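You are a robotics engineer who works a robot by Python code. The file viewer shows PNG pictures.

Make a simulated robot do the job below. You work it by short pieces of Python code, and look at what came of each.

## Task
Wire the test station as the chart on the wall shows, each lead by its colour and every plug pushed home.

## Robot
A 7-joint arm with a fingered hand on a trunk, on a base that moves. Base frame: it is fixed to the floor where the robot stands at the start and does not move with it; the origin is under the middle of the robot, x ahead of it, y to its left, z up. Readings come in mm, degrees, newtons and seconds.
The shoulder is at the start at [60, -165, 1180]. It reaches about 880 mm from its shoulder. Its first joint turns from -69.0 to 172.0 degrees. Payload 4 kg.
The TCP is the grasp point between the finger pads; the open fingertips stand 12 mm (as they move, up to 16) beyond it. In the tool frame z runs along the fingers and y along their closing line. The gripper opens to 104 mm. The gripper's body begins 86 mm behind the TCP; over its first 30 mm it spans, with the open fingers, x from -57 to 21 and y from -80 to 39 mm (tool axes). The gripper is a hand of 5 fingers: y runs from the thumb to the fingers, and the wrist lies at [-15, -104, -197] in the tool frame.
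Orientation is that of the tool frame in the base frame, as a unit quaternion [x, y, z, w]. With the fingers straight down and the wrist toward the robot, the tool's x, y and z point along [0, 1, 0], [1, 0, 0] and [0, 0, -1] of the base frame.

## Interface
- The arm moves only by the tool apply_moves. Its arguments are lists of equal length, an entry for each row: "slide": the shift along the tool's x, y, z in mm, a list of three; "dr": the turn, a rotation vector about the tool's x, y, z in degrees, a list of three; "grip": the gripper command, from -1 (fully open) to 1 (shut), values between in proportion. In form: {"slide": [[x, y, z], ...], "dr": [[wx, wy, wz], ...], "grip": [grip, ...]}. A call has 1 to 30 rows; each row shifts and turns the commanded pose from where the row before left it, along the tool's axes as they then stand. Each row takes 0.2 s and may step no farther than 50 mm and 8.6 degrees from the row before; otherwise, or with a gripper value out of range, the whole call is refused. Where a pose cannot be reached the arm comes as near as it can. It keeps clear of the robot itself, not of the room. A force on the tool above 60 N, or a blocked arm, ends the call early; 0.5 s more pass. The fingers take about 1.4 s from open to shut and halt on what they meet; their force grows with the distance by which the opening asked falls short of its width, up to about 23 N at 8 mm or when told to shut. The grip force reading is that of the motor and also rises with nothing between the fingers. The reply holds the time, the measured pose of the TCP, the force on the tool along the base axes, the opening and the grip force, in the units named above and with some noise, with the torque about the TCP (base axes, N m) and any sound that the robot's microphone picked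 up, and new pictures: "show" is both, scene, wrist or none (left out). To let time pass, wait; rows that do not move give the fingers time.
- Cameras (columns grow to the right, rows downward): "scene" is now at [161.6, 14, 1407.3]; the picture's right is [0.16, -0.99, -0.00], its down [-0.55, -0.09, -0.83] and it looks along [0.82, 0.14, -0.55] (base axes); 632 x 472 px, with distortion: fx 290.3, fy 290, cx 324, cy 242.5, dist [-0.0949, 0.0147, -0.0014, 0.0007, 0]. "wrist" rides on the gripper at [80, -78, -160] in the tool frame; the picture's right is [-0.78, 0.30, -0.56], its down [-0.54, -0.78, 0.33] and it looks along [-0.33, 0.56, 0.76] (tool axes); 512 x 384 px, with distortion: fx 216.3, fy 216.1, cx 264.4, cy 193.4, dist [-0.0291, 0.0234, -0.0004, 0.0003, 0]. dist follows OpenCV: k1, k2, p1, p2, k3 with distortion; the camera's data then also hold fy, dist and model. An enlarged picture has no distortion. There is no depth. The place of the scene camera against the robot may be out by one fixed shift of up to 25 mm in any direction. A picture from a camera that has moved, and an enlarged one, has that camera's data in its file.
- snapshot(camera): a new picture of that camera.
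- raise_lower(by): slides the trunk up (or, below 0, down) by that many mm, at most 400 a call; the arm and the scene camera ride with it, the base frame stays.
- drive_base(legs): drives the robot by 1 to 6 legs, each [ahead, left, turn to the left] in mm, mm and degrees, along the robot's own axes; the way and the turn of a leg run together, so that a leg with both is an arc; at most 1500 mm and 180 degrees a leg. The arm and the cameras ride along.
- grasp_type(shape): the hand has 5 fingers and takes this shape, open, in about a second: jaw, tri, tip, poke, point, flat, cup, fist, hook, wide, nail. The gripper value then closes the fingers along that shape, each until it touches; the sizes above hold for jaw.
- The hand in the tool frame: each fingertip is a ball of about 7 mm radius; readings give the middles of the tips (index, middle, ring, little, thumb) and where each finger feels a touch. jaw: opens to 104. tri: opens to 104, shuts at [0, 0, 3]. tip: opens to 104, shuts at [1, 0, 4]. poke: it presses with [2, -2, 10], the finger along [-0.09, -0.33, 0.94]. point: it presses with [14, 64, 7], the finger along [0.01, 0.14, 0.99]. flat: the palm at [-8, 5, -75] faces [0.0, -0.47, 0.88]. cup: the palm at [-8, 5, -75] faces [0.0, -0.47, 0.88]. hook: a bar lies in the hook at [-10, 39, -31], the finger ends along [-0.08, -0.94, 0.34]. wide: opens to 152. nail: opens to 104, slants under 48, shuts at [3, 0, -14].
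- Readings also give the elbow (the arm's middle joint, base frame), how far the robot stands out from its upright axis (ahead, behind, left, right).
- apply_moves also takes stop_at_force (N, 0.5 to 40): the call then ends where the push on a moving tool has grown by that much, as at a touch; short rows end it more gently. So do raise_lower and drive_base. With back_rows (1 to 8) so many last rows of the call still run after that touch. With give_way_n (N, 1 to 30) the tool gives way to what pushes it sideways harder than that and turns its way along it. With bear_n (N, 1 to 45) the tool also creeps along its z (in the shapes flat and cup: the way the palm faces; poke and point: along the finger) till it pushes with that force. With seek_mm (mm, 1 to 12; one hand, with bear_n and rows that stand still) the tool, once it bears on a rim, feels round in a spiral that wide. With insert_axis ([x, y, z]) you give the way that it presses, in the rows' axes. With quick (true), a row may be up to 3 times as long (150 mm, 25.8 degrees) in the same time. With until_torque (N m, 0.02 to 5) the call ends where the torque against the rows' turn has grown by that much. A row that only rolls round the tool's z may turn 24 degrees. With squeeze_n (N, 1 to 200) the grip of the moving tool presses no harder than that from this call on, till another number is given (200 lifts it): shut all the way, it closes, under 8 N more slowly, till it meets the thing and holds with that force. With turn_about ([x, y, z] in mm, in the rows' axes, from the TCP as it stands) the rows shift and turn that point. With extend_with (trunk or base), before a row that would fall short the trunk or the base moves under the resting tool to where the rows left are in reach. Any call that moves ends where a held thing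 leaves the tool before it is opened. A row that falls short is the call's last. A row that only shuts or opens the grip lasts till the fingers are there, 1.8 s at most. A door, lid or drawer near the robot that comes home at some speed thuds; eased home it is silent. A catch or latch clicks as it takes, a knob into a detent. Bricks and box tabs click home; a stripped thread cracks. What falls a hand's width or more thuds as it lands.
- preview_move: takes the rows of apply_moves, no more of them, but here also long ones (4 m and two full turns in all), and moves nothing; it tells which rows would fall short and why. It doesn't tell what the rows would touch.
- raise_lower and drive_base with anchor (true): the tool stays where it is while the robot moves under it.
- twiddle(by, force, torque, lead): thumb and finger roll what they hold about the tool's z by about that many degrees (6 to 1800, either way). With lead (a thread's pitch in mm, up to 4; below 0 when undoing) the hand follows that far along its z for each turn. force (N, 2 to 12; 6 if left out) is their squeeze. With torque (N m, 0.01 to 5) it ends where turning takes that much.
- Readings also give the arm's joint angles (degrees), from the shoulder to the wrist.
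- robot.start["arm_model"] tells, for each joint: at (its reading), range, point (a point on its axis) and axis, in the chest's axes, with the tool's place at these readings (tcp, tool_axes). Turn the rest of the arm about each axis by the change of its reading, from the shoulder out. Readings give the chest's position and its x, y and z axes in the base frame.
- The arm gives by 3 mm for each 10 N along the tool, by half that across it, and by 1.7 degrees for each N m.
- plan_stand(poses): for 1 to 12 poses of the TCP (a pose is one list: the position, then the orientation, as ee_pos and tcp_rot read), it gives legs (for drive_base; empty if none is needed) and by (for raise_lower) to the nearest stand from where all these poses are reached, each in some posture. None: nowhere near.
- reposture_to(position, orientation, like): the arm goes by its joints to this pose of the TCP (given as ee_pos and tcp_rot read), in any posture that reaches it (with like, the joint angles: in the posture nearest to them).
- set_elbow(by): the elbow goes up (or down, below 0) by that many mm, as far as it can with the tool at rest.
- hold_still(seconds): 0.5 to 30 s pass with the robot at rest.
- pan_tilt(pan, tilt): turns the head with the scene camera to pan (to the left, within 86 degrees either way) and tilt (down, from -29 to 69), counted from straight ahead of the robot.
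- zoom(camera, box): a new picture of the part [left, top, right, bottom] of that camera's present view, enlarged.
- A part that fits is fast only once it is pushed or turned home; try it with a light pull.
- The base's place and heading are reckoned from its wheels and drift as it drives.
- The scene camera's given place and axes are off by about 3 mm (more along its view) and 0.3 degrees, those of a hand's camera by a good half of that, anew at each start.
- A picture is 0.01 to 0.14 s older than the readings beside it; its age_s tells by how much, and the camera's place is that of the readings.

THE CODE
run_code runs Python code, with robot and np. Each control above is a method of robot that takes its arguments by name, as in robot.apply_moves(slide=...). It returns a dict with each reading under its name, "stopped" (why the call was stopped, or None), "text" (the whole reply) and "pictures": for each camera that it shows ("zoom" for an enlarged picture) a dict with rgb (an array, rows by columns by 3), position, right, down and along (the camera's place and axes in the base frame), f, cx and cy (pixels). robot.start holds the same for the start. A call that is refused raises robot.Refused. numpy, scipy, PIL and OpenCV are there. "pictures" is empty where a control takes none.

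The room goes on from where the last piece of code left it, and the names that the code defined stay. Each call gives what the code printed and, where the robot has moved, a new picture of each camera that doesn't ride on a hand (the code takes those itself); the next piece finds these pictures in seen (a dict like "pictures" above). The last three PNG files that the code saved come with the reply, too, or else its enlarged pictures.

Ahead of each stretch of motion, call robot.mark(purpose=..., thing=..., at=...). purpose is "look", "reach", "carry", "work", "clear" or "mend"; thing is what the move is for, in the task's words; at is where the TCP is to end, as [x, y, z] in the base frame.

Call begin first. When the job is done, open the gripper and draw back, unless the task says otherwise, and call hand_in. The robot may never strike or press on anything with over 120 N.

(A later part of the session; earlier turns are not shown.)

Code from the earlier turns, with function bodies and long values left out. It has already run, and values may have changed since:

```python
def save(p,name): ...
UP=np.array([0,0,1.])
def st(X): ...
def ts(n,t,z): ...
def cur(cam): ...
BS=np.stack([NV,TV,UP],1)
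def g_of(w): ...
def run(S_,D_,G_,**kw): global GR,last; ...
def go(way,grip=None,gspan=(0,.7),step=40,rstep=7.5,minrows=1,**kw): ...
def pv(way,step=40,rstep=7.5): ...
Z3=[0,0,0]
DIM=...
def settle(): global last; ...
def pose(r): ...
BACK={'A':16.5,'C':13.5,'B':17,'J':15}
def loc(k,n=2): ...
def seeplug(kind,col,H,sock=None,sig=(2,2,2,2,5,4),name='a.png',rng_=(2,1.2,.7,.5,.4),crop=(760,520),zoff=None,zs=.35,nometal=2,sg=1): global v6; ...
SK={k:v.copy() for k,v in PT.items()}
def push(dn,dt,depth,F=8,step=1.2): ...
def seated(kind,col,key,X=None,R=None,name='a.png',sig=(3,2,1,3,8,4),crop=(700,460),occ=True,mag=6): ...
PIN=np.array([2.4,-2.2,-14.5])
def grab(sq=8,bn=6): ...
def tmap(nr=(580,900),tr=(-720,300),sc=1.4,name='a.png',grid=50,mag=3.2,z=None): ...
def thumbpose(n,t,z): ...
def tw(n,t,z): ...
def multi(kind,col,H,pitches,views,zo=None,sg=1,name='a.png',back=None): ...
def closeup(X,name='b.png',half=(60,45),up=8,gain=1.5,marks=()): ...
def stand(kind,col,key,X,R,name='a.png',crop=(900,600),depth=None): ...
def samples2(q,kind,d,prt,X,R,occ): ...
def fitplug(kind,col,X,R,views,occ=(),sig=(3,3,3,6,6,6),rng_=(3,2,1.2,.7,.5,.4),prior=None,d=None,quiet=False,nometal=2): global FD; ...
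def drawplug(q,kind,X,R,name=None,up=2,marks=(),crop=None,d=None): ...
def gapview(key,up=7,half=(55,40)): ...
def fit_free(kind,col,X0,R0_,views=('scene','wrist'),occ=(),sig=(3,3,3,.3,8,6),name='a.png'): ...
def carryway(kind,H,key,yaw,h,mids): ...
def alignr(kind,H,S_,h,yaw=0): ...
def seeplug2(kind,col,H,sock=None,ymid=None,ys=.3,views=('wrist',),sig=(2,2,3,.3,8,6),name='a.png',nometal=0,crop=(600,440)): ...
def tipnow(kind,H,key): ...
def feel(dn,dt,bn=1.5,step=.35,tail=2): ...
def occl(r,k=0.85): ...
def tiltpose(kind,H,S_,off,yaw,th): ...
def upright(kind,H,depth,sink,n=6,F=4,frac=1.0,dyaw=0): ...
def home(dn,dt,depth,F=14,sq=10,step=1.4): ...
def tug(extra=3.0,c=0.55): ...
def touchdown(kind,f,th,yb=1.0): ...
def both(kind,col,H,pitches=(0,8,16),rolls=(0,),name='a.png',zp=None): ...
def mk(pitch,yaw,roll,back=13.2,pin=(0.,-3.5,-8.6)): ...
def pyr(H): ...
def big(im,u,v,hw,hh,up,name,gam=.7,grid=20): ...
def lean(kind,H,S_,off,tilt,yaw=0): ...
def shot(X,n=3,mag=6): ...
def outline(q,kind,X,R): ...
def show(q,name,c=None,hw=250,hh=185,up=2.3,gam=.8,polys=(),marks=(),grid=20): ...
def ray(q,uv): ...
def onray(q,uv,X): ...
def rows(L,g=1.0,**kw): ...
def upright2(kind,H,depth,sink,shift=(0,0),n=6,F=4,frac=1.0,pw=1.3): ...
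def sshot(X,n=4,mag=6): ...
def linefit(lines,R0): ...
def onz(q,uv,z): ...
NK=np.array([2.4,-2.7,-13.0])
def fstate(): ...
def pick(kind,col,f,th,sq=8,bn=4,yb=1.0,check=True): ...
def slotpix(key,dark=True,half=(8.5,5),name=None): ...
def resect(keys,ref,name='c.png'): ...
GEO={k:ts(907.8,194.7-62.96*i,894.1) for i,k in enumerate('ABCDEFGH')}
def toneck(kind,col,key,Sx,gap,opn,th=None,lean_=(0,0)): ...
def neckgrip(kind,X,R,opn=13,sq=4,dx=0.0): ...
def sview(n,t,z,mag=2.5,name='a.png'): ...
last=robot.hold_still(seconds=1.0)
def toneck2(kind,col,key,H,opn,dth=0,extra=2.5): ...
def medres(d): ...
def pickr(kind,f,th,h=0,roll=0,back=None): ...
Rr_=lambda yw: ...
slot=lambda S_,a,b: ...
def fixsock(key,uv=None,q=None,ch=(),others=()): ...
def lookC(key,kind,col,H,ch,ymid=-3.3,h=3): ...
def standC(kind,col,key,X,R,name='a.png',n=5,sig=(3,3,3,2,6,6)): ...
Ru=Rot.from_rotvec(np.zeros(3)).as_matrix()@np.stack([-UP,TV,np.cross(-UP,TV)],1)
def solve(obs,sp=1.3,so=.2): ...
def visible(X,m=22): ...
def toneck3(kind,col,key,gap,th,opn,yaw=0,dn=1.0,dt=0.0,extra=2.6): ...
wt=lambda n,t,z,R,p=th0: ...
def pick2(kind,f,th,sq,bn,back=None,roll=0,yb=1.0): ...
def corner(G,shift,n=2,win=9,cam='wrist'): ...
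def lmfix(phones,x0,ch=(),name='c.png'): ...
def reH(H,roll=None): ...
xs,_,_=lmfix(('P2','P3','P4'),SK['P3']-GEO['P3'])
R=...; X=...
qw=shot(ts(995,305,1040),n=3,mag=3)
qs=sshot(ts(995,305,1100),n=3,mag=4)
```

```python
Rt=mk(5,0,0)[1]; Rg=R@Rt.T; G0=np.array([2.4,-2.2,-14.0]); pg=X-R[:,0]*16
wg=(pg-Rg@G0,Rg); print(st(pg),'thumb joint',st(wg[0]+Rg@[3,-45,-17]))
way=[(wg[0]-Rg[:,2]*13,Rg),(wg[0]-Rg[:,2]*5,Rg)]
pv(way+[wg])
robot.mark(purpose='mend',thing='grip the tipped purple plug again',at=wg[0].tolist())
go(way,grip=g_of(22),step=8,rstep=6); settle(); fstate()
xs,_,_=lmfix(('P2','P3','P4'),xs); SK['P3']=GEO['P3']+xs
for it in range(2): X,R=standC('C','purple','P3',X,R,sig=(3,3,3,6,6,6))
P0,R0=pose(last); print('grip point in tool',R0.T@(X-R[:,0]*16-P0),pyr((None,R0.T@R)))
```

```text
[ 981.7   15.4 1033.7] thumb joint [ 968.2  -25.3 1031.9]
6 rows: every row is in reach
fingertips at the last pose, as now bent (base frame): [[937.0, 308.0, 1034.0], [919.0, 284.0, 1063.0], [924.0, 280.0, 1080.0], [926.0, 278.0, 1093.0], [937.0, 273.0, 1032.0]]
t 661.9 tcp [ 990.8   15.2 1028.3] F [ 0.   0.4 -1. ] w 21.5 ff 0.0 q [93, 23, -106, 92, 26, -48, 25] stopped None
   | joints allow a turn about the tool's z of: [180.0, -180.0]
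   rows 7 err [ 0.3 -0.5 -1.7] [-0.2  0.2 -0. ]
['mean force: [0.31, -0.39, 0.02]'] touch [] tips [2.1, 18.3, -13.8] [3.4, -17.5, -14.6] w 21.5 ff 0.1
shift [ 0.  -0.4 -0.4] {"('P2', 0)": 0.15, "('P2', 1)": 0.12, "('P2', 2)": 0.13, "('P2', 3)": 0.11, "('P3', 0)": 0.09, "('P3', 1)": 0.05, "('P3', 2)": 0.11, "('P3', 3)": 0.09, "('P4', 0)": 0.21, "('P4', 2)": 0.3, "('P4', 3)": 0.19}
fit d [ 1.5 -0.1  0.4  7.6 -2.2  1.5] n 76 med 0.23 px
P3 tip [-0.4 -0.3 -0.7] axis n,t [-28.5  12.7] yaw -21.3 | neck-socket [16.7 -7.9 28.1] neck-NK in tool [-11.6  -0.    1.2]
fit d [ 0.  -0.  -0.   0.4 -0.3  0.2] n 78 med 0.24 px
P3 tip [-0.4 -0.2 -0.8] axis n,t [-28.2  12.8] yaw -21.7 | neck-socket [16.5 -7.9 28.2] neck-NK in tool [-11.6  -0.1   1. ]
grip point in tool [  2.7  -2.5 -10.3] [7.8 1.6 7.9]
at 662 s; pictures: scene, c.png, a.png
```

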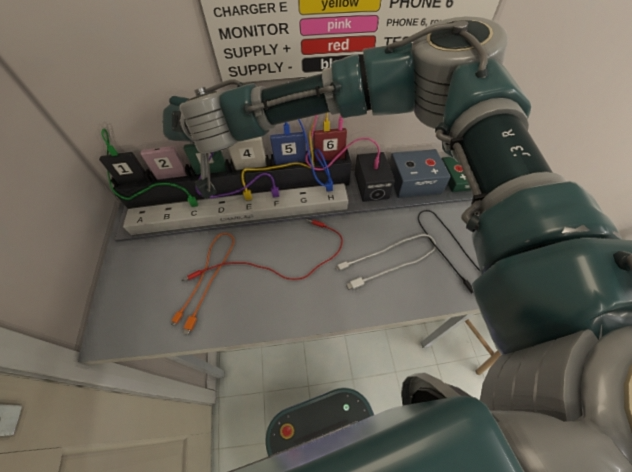

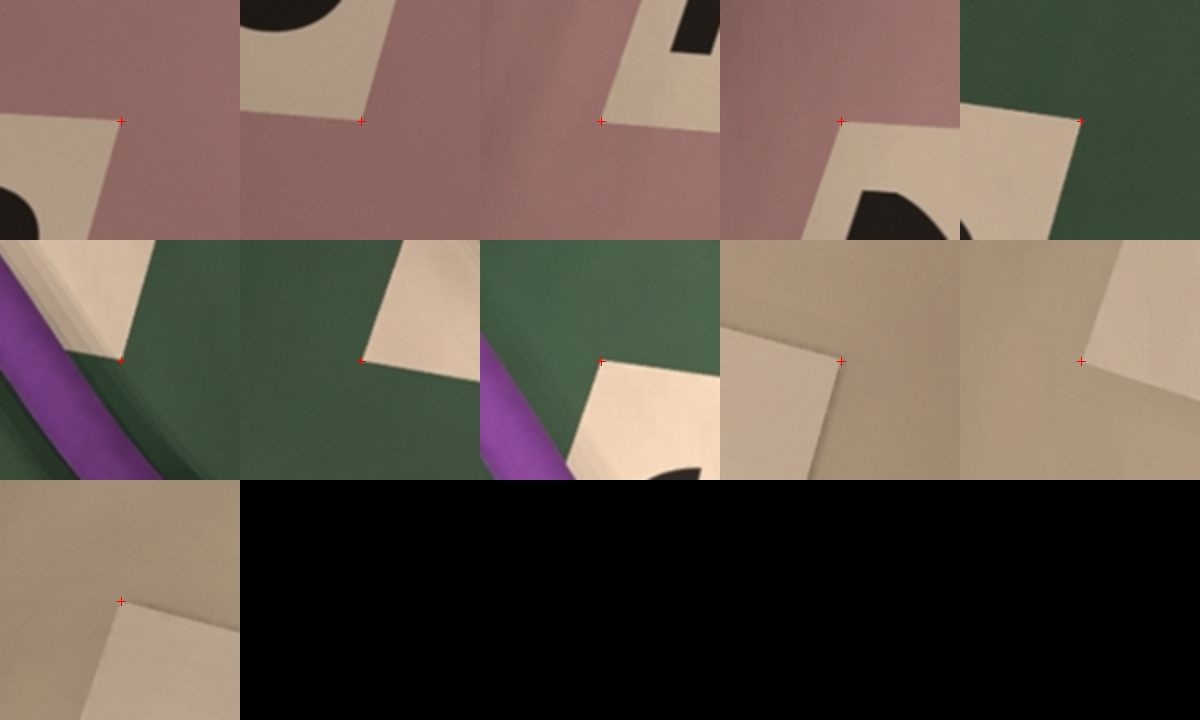

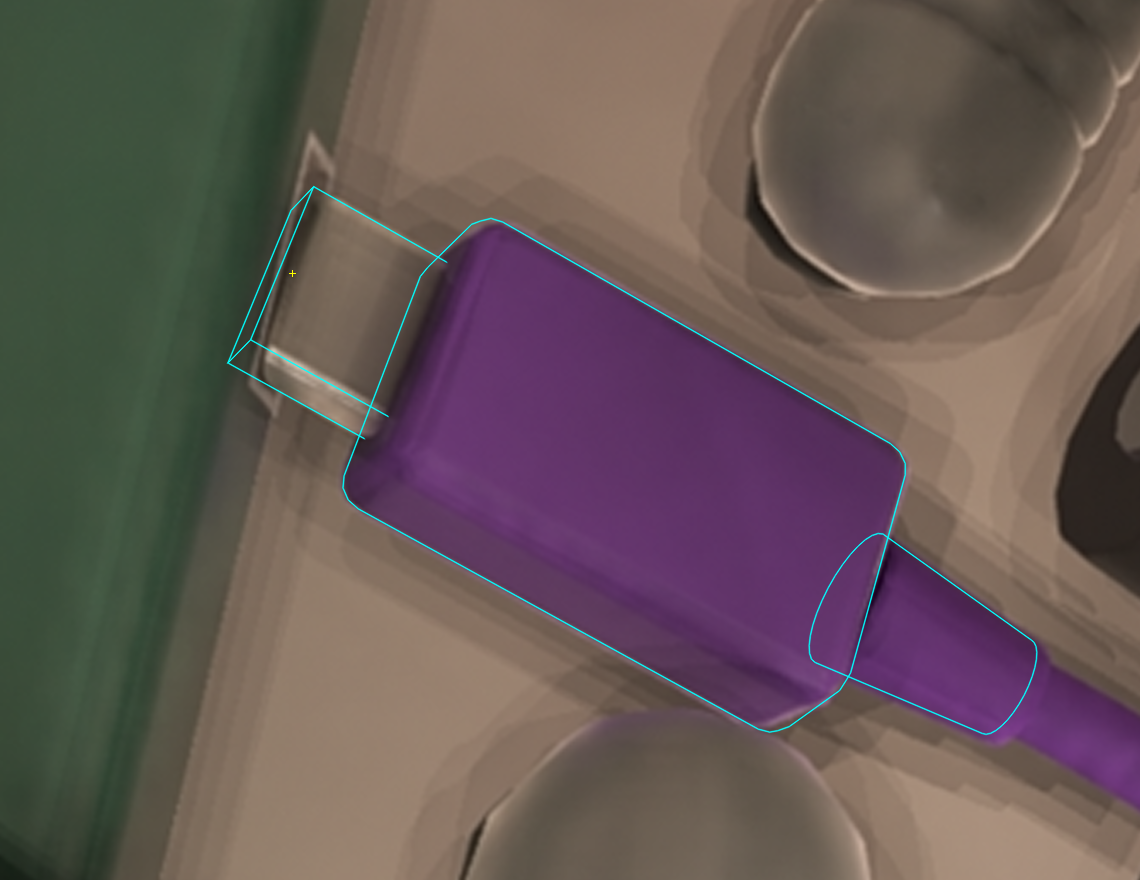

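```python
run([np.array([.3,-.2,3.9]),Z3,Z3],[Z3]*3,[g_of(18),1.0,1.0],squeeze_n=7); settle(); fstate()
xs,_,_=lmfix(('P2','P3','P4'),xs); SK['P3']=GEO['P3']+xs
P0,R0=pose(last)
R=R0@reH((None,R0.T@R),1.0)[1]
X,R=standC('C','purple','P3',X,R,sig=(3,3,3,.3,6,6))
Hp=(R0.T@(X-P0),R0.T@R); print('grip point in tool',R0.T@(X-R[:,0]*16-P0),pyr(Hp))
Hf=seeplug2('C','purple',Hp,SK['P3'],ymid=-3.2,ys=.4,sig=(2,2,3,10,6,6),nometal=99,name='b.png'); print('free roll',pyr(Hf))
```

```text
t 664.2 tcp [ 992.3   15.1 1025.7] F [ 0.4  1.3 -0.7] w 7.6 ff 7.1 q [92, 23, -106, 92, 26, -47, 25] stopped None
   | mean force: [0.3, 0.47, -0.14]
   | touch: [[4.2, 5.2, -13.5], -, -, -, [1.7, -6.5, -14.9]]
   | joints allow a turn about the tool's z of: [180.0, -170.0]
['mean force: [0.46, 0.65, 0.18]'] touch [[3.5, 4.9, -12.8], [1.2, -7.6, -14.9]] tips [3.1, 9.8, -12.7] [2.6, -12.7, -14.9] w 6.8 ff 7.0
shift [-0.6 -0.1 -0.5] {"('P2', 0)": 0.15, "('P2', 1)": 0.12, "('P2', 2)": 0.06, "('P2', 3)": 0.06, "('P3', 0)": 0.1, "('P3', 1)": 0.02, "('P3', 2)": 0.1, "('P3', 3)": 0.12, "('P4', 0)": 0.22, "('P4', 2)": 0.33, "('P4', 3)": 0.15}
fit d [-0.3 -0.   0.   0.1  5.4  2.1] n 54 med 0.65 px
P3 tip [-0.  -0.3 -0.1] axis n,t [-32.   15.8] yaw -17.3 | neck-socket [19.2 -9.8 26.8] neck-NK in tool [-12.9  -1.    0.6]
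grip point in tool [  1.5  -2.9 -11.9] [2.4 3.8 0.8]
fit d [ 0.1  0.1  0.2  6.3 -3.1  1.9] n 56 med 0.34 px
in tool [ 17.6  -1.7 -10.9] at pinch [  2.3  -3.2 -12.5] axis [56.8  5.4  5.6] tip in tool [ 23.9  -1.1 -10.3] | tip [ 969.7   20.7 1014. ] axis n,t deg [-28.9  16.8] ('tip-socket', array([ 0.5, -0. , -0.5]))
free roll [5.7 5.4 7.4]
at 665 s; pictures: scene, c.png, a.png, b.png
```

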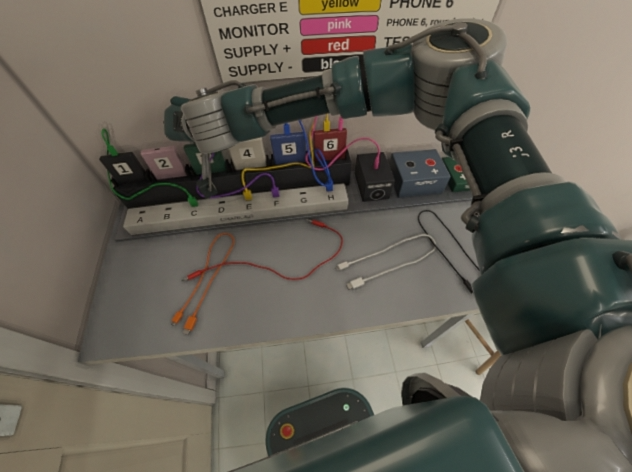

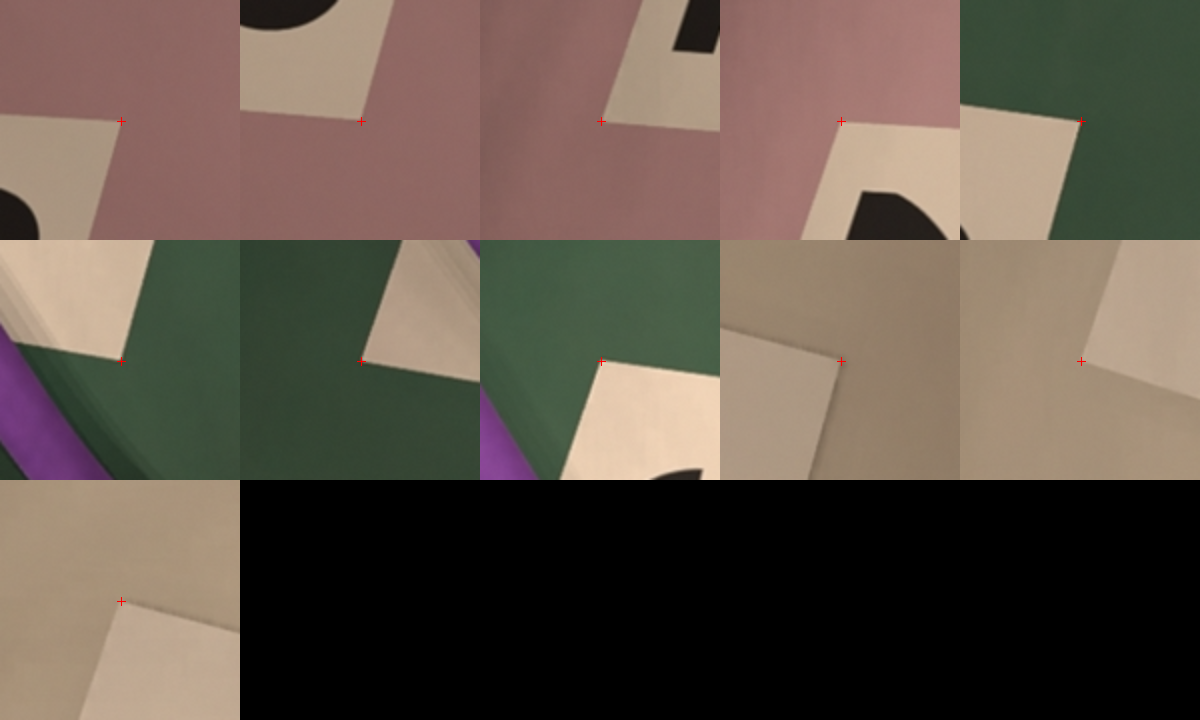

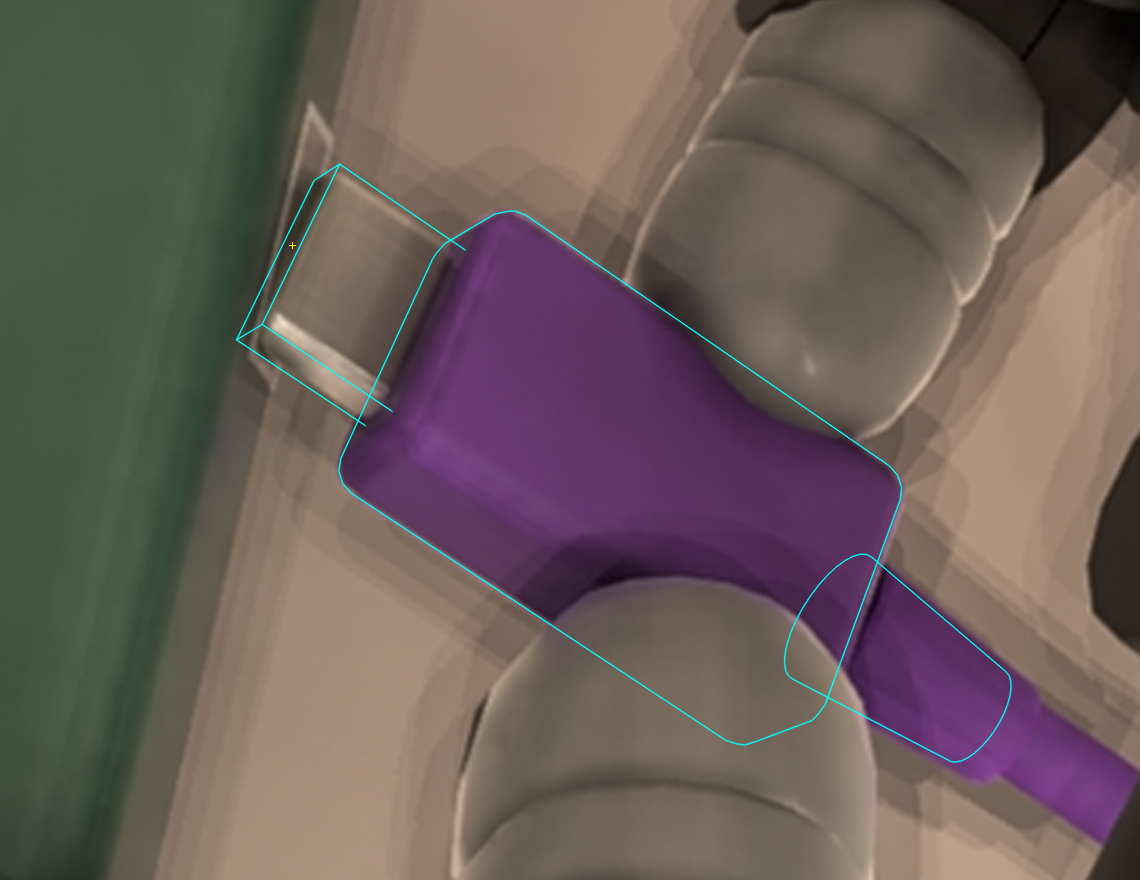

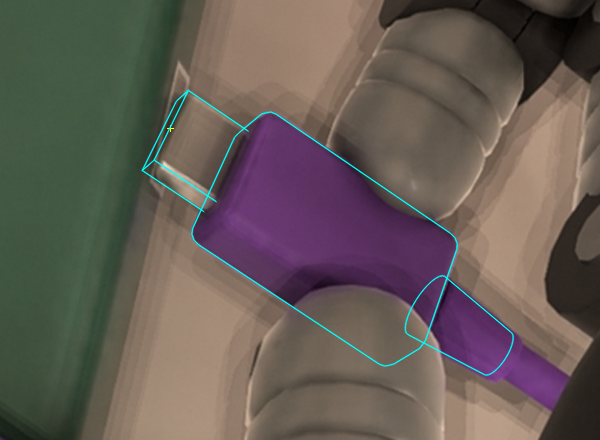

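```python
Hp=seeplug2('C','purple',reH(Hf,2.5),SK['P3'],ymid=-3.2,ys=.4,sig=(2,2,3,.3,6,6),nometal=99,name='b.png'); print(pyr(Hp))
robot.mark(purpose='work',thing='stand the purple plug up in phone 3',at=(SK['P3']+UP*20).tolist())
upright2('C',Hp,0.0,4.0,n=8,F=None,pw=1.0); settle(); fstate()
xs,_,_=lmfix(('P2','P3','P4'),xs); SK['P3']=GEO['P3']+xs
Hp2=seeplug2('C','purple',Hp,SK['P3'],ymid=-3.2,ys=.25,sig=(2,2,3,.5,6,4),nometal=99,name='b.png'); print(pyr(Hp2))
P0,R0=pose(last); X,R=standC('C','purple','P3',P0+R0@Hp2[0],R0@Hp2[1],sig=(3,3,3,.5,6,6))
```

```text
fit d [-0.1 -0.1 -0.2  0.1  1.6 -0.8] n 53 med 0.67 px
in tool [ 17.5  -1.8 -11.1] at pinch [  2.3  -3.1 -12.2] axis [57.   4.7  4. ] tip in tool [ 23.9  -1.3 -10.7] | tip [ 969.4   20.6 1014.2] axis n,t deg [-30.5  16.5] ('tip-socket', array([ 0.2, -0.2, -0.3]))
[4.  4.7 2.5]
turn [-12.6 -35.1  16.8]
t 666.6 tcp [ 980.7   25.4 1033.5] F [-0.1  1.1  3.9] w 6.7 ff 7.2 q [86, 26, -112, 98, -20, -48, 24] stopped None
   | touch: [[3.9, 4.2, -12.8], -, -, -, [1.7, -6.7, -14.9]]
   | joints allow a turn about the tool's z of: [190.0, -210.0]
['mean force: [-0.73, 1.2, 4.15]'] touch [[4.2, 5.5, -13.7], [1.1, -6.7, -15.2]] tips [3.1, 9.8, -12.7] [1.7, -13.1, -16.1] w 6.7 ff 7.1
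shift [-0.8  0.5 -1.5] {"('P2', 0)": 0.16, "('P2', 1)": 0.12, "('P2', 2)": 0.02, "('P2', 3)": 0.04, "('P3', 0)": 0.11, "('P3', 1)": 0.1, "('P3', 2)": 0.14, "('P3', 3)": 0.16, "('P4', 0)": 0.08, "('P4', 2)": 0.14, "('P4', 3)": 0.13}
fit d [-1.4 -0.8 -0.1  0.2 -1.2 -2.9] n 54 med 0.50 px
in tool [ 16.2  -2.8 -11.4] at pinch [  2.7  -3.2 -12.6] axis [57.1  1.8  5. ] tip in tool [ 22.6  -2.6 -10.8] | tip [ 968.8   20.7 1011.9] axis n,t deg [ 1.3 -2.9] ('tip-socket', array([-0.2, -0.7, -1.5]))
[5.1 1.8 2.8]
fit d [-0.2  0.2  0.3  0.2  0.1 -0.1] n 54 med 0.43 px
P3 tip [ 0.1 -0.5 -1.4] axis n,t [ 1.3 -3. ] yaw -0.3 | neck-socket [-0.7  1.3 33. ] neck-NK in tool [-14.2  -0.7  -0.5]
at 667 s; pictures: scene, c.png, b.png, a.png
```

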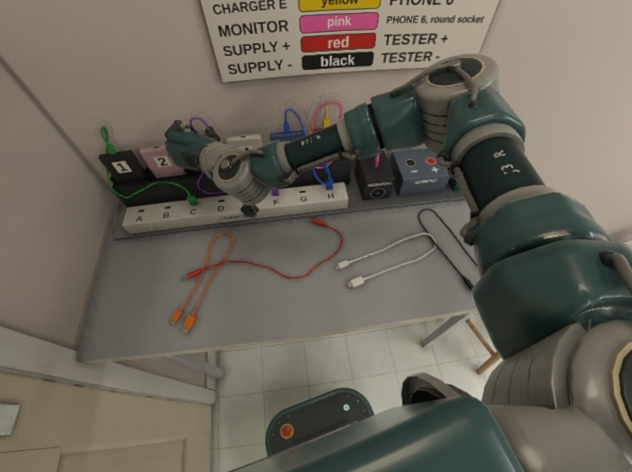

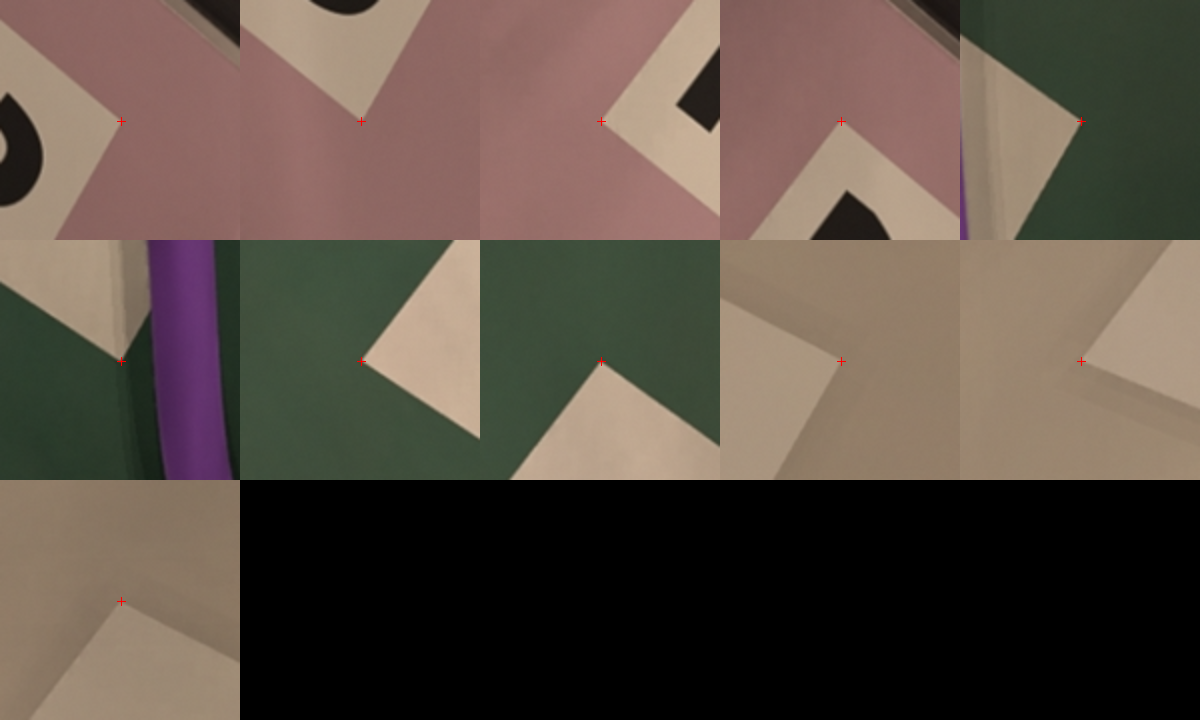

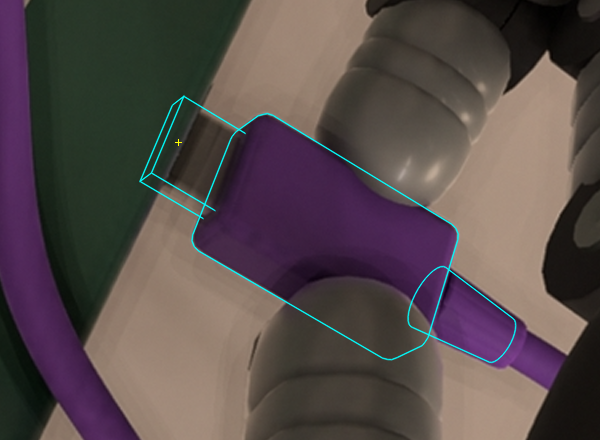

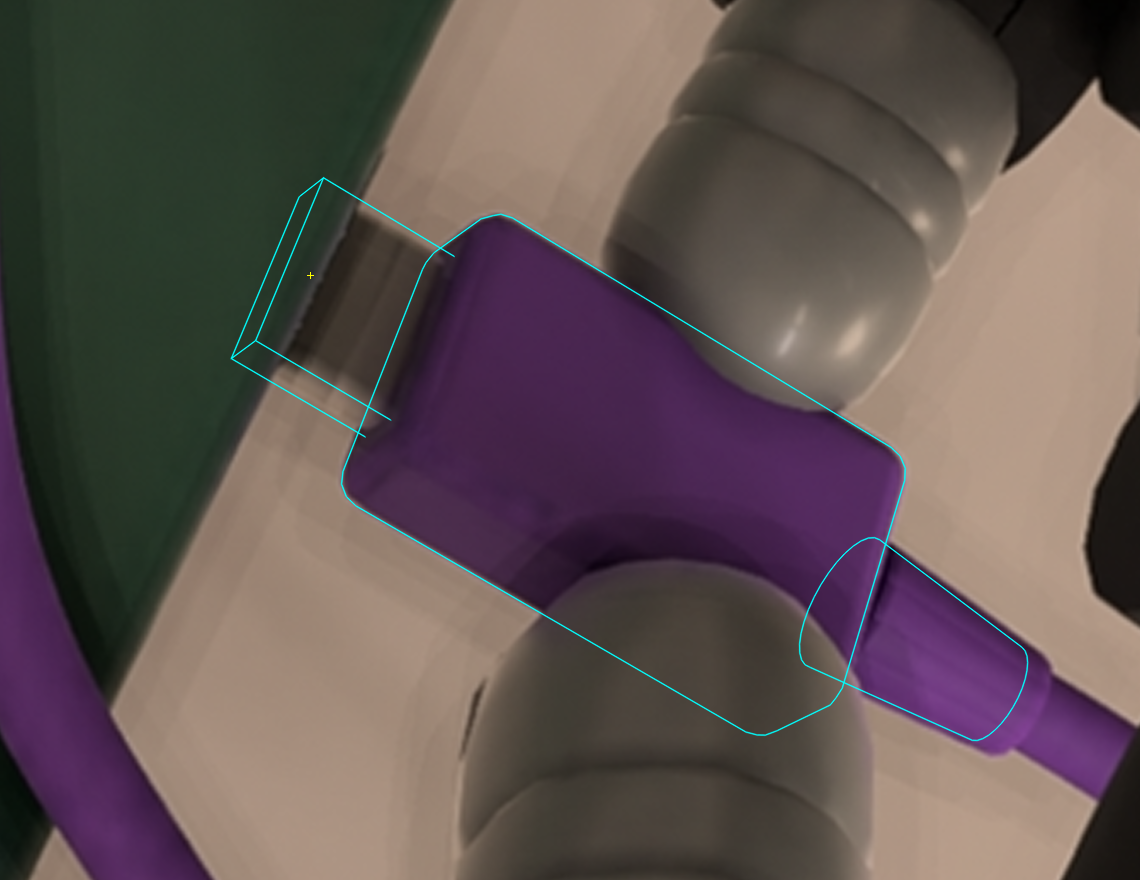

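```python
robot.mark(purpose='work',thing='push purple small plug home in phone 3',at=(pose(last)[0]-UP*6).tolist())
rows([(.2,-.6,0),(.1,-.4,0)],squeeze_n=14); fstate()
Hp3=seeplug2('C','purple',Hp2,SK['P3'],ymid=-3.2,ys=.25,sig=(2,2,3,.5,6,4),nometal=99,name='b.png'); print(pyr(Hp3))
```

```text
t 667.7 tcp [ 981.9   24.2 1034.5] F [-0.5  1.6  4.1] w 6.7 ff 14.0 q [86, 26, -112, 98, -20, -48, 24] stopped None
   | touch: [[3.3, 6.0, -13.7], -, -, -, [1.1, -7.5, -15.5]]
   | joints allow a turn about the tool's z of: [190.0, -210.0]
[] touch [[3.3, 6.0, -13.7], [1.1, -7.5, -15.5]] tips [3.1, 9.8, -12.7] [2.2, -11.4, -15.2] w 6.7 ff 14.0
fit d [ 0.  -0.1 -1.   0.2 -0.4 -0.1] n 52 med 0.53 px
in tool [ 16.4  -2.8 -12.4] at pinch [  2.2  -3.2 -13.7] axis [57.   1.6  5.4] tip in tool [ 22.7  -2.6 -11.8] | tip [ 968.9   19.3 1012.9] axis n,t deg [ 1.7 -2.9] ('tip-socket', array([-0.2, -2.1, -0.5]))
[5.4 1.6 3. ]
at 668 s; pictures: scene, b.png
```

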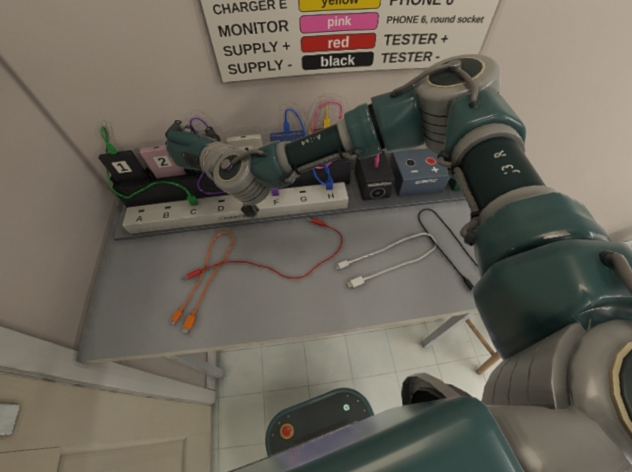

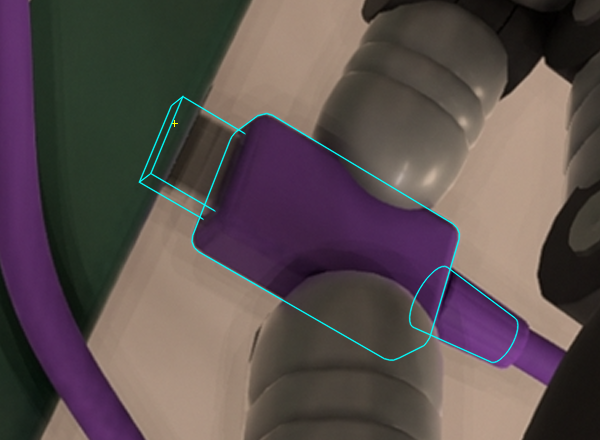

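```python
upright2('C',Hp3,1.0,1.0,shift=(0,.7),n=3,F=None)
rows([(0,0,-1.0)]*7,stop_at_force=10,squeeze_n=17); settle(); fstate()
xs,_,_=lmfix(('P2','P3','P4'),xs); SK['P3']=GEO['P3']+xs
P0,R0=pose(last); X,R=standC('C','purple','P3',SK['P3']+UP*2,Ru,sig=(3,3,3,.5,6,6)); X,R=standC('C','purple','P3',X,R,sig=(3,3,3,.5,6,6)); print('in tool',R0.T@(X-P0))
```

```text
turn [2.9 1.8 0.3]
t 668.4 tcp [ 982.8   24.  1034. ] F [-0.8  1.   4.5] w 6.5 ff 13.8 q [85, 27, -110, 98, -22, -47, 26] stopped None
   | touch: [[3.6, 6.2, -14.4], -, -, -, [2.1, -8.2, -15.2]]
   | joints allow a turn about the tool's z of: [190.0, -210.0]
t 670.2 tcp [ 983.2   23.6 1026.8] F [-1.4  3.   7.2] w 5.4 ff 17.2 q [84, 27, -110, 97, -23, -47, 27] stopped None
   | touch: [[3.0, 6.0, -13.8], -, -, -, [3.2, -6.6, -16.0]]
   | joints allow a turn about the tool's z of: [190.0, -210.0]
['mean force: [-0.63, 2.51, 6.17]'] touch [[4.5, 6.5, -13.8], [2.7, -6.6, -15.5]] tips [3.6, 7.9, -14.7] [1.5, -10.8, -16.4] w 5.2 ff 16.8
shift [ 0.4 -0.8 -0.9] {"('P2', 0)": 0.12, "('P2', 1)": 0.14, "('P2', 2)": 0.04, "('P2', 3)": 0.08, "('P3', 0)": 0.15, "('P3', 1)": 0.08, "('P3', 2)": 0.14, "('P3', 3)": 0.18, "('P4', 0)": 0.08, "('P4', 2)": 0.09, "('P4', 3)": 0.03}
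fit d [-0.5  0.1 -0.1  0.  -2.7 -1.6] n 29 med 0.28 px
P3 tip [ 0.2 -0.1 -3.8] axis n,t [ 2.7 -1.6] yaw -0.1 | neck-socket [-1.4  0.9 30.5] neck-NK in tool [-18.6   0.4  -2.6]
fit d [ 0.  -0.  -0.   0.  -0.1  0. ] n 29 med 0.27 px
P3 tip [ 0.2 -0.1 -3.8] axis n,t [ 2.8 -1.5] yaw -0.1 | neck-socket [-1.5  0.9 30.5] neck-NK in tool [-18.6   0.4  -2.6]
in tool [ 11.5  -2.3 -11.7]
at 671 s; pictures: scene, c.png, a.png
```

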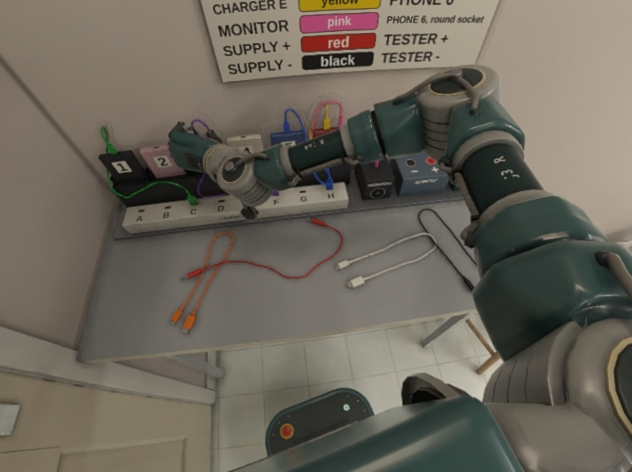

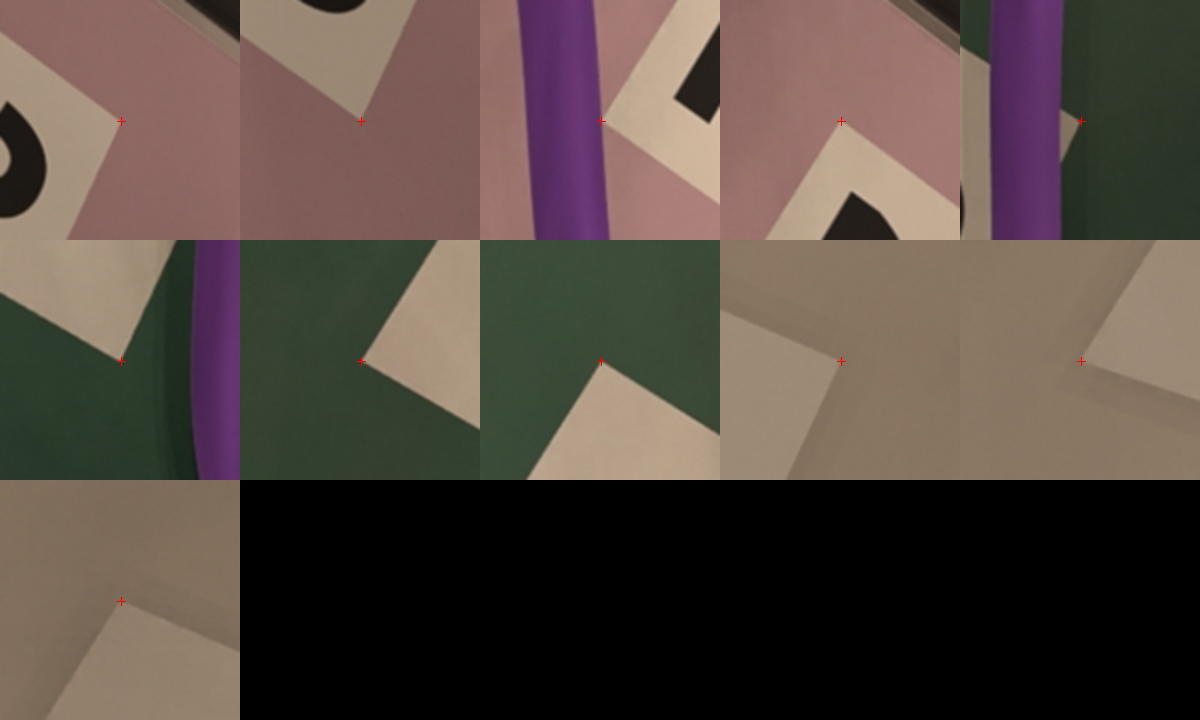

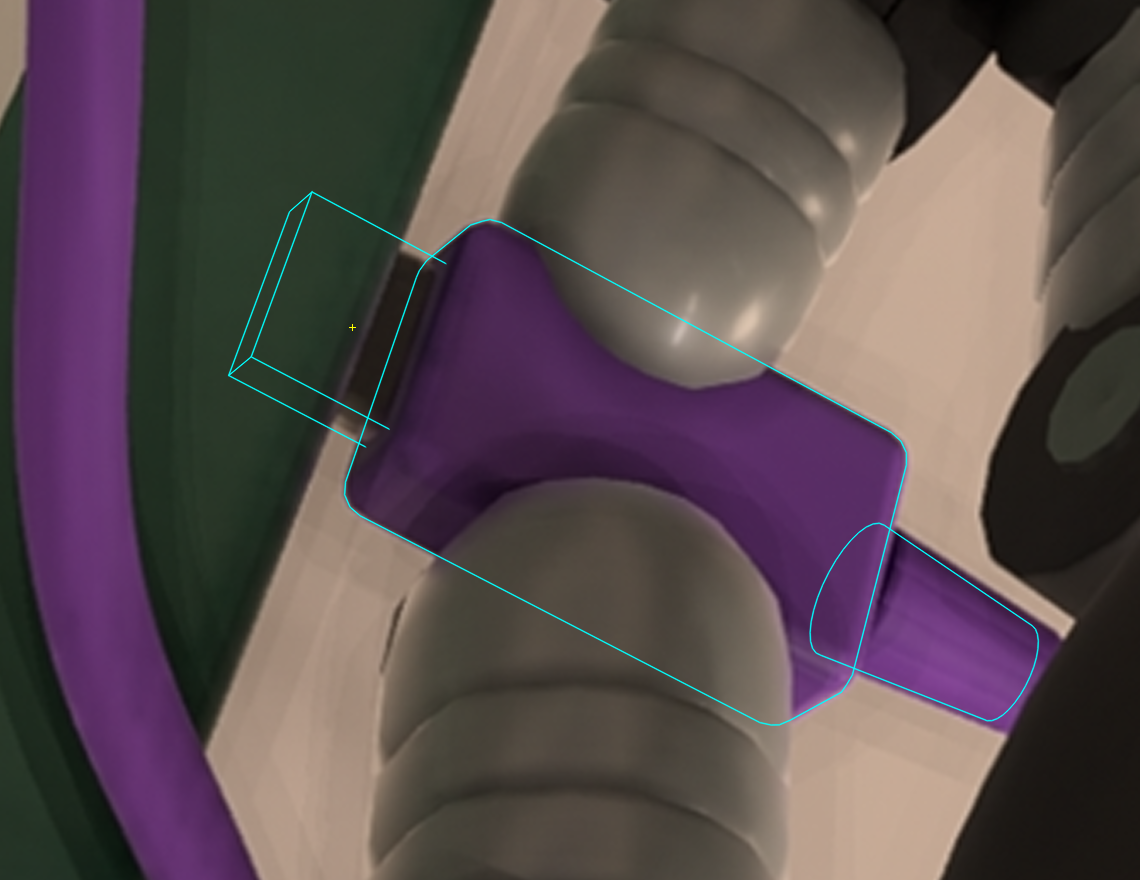

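```python
import inspect
print(NK, PIN, DIM, BACK)
print(fstate())
```

```text
[  2.4  -2.7 -13. ] [  2.4  -2.2 -14.5] {'A': {'L': 25.6, 'W': 15.95, 'H': 7.7, 'l': 8.9, 'w': 11.7, 'h': 4.4}, 'C': {'L': 21.7, 'W': 12.4, 'H': 6.5, 'l': 6.4, 'w': 8.0, 'h': 2.2}, 'B': {'L': 27.6, 'W': 10.62, 'H': 10.62, 'l': 15.54, 'w': 3.23, 'h': 3.23}, 'J': {'L': 23.73, 'W': 8.91, 'H': 8.91, 'l': 13.9, 'w': 3.5, 'h': 3.5}} {'A': 16.5, 'C': 13.5, 'B': 17, 'J': 13}
['mean force: [-0.63, 2.51, 6.17]'] touch [[4.5, 6.5, -13.8], [2.7, -6.6, -15.5]] tips [3.6, 7.9, -14.7] [1.5, -10.8, -16.4] w 5.2 ff 16.8
None
at 671 s; pictures: none, as the robot has not moved
```

```python
print(st(pose(last)[0]), st(SK['P3']), st(X))
```

```text
[ 982.7   23.4 1027. ] [ 970.2   20.1 1014.1] [ 970.1   20.2 1016.6]
at 671 s; pictures: none, as the robot has not moved
```

```python
X,R=standC('C','purple','P3',X,R)
save(cur('wrist'),'b.png'); save(cur('scene'),'c.png')
```

```text
fit d [ 0.  -0.  -0.   0.2 -0.   0. ] n 29 med 0.27 px
P3 tip [ 0.2 -0.1 -3.9] axis n,t [ 2.8 -1.5] yaw -0.3 | neck-socket [-1.5  0.9 30.5] neck-NK in tool [-18.6   0.4  -2.7]
at 671 s; pictures: a.png, b.png, c.png
```

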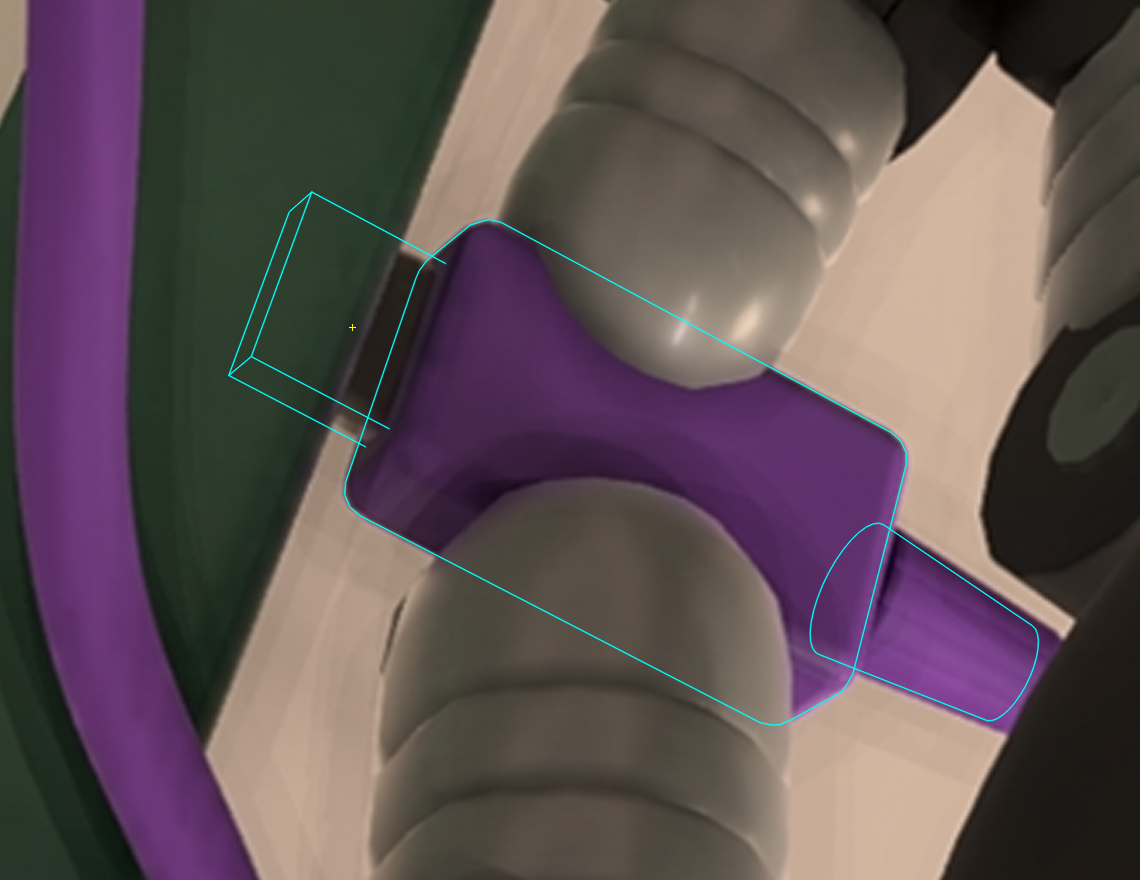

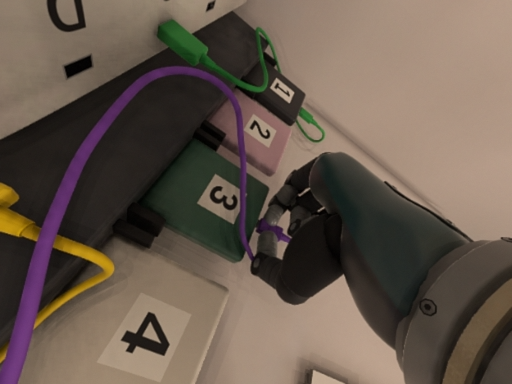

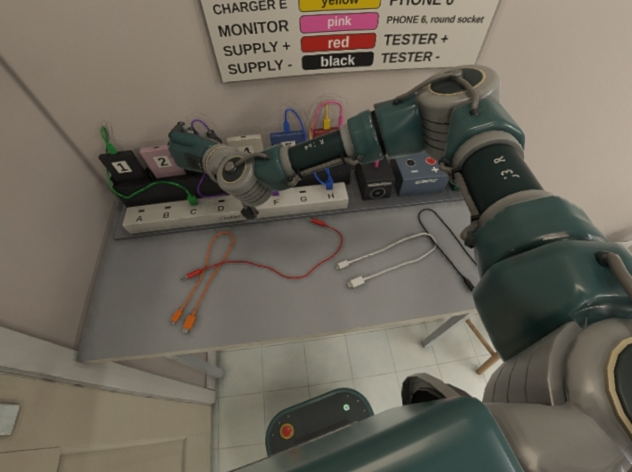

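```python
toneck3('C','purple','P3',2.6,8,19,dn=-0.3,dt=0.6,extra=1.6); fstate()
xs,_,_=lmfix(('P2','P3','P4'),xs); SK['P3']=GEO['P3']+xs
X,R=standC('C','purple','P3',X,R)
```

```text
t 673.2 tcp [ 983.1   22.9 1046.1] F [-0.9  0.1  0.1] w 20.4 ff 0.0 q [86, 26, -108, 99, -16, -50, 25] stopped None
   | joints allow a turn about the tool's z of: [190.0, -210.0]
['mean force: [0.49, -0.02, -0.07]'] touch [] tips [2.4, 16.9, -14.2] [2.7, -17.9, -15.6] w 20.5 ff 0.1
shift [-0.5 -0.3  0.7] {"('P2', 0)": 0.11, "('P2', 1)": 0.15, "('P2', 2)": 0.03, "('P2', 3)": 0.0, "('P3', 0)": 0.11, "('P3', 1)": 0.17, "('P3', 2)": 0.1, "('P3', 3)": 0.13, "('P4', 0)": 0.07, "('P4', 2)": 0.11, "('P4', 3)": 0.09}
fit d [-1.4 -0.3 -0.7  2.1  3.3  5.3] n 88 med 0.25 px
P3 tip [ 0.  -0.3 -4. ] axis n,t [-0.3  3.9] yaw -2.3 | neck-socket [ 0.2 -2.6 30.3] neck-NK in tool [-0.4 -2.1 -0.3]
at 674 s; pictures: scene, c.png, a.png
```

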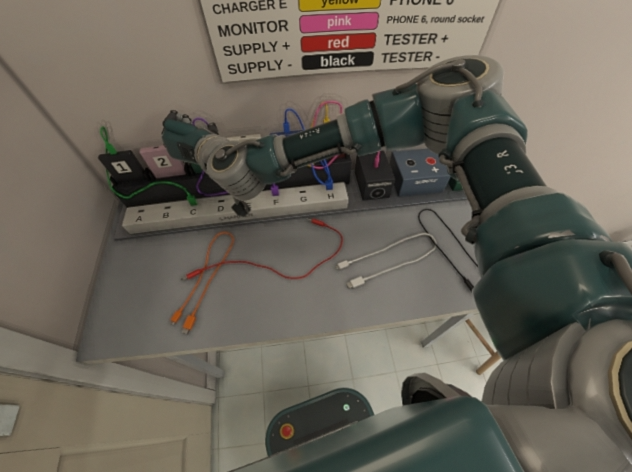

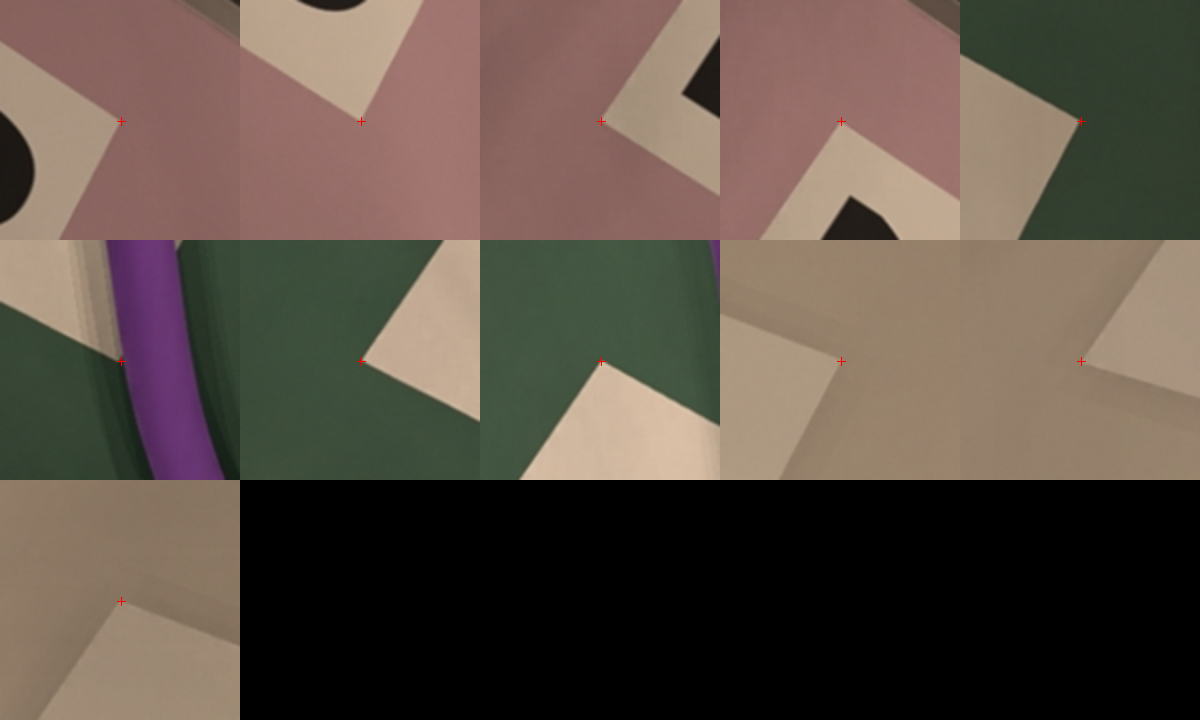

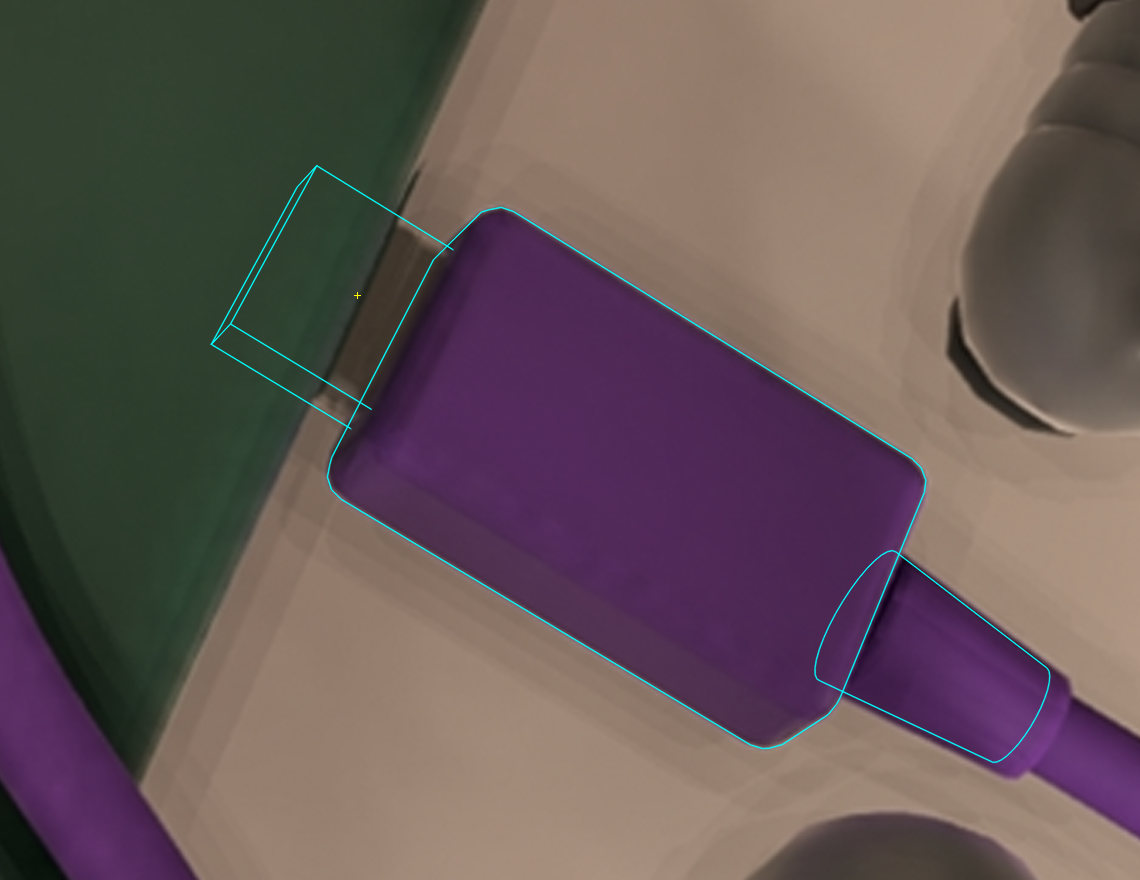

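```python
robot.mark(purpose='work',thing='purple plug in Phone 3',at=(pose(last)[0]-UP*6).tolist())
neckgrip('C',X,R,opn=16,sq=4,dx=-1.2)
X,R=standC('C','purple','P3',X,R)
```

```text
shift in tool [-1.6 -2.1 -0.3]
t 675.7 tcp [ 984.3   20.3 1047. ] F [-1.   1.4  1.7] w 1.1 ff 3.1 q [86, 27, -108, 99, -16, -50, 25] stopped None
   | touch: [[6.9, 2.7, -12.0], -, -, -, [2.8, -4.1, -13.0]]
   | joints allow a turn about the tool's z of: [190.0, -210.0]
['mean force: [-0.05, 0.72, 2.0]'] touch [[6.7, 2.5, -11.6], [3.3, -4.0, -12.9]] tips [3.9, 5.8, -12.9] [3.1, -10.2, -14.9] w 0.8 ff 2.7
fit d [ 1.2 -1.   0.1  2.   3.5  1. ] n 65 med 0.25 px
P3 tip [-0.3 -1.  -5.3] axis n,t [-3.7  5.1] yaw -4.3 | neck-socket [ 1.9 -4.1 28.9] neck-NK in tool [ 1.7 -1.   0.5]
at 676 s; pictures: scene, a.png
```

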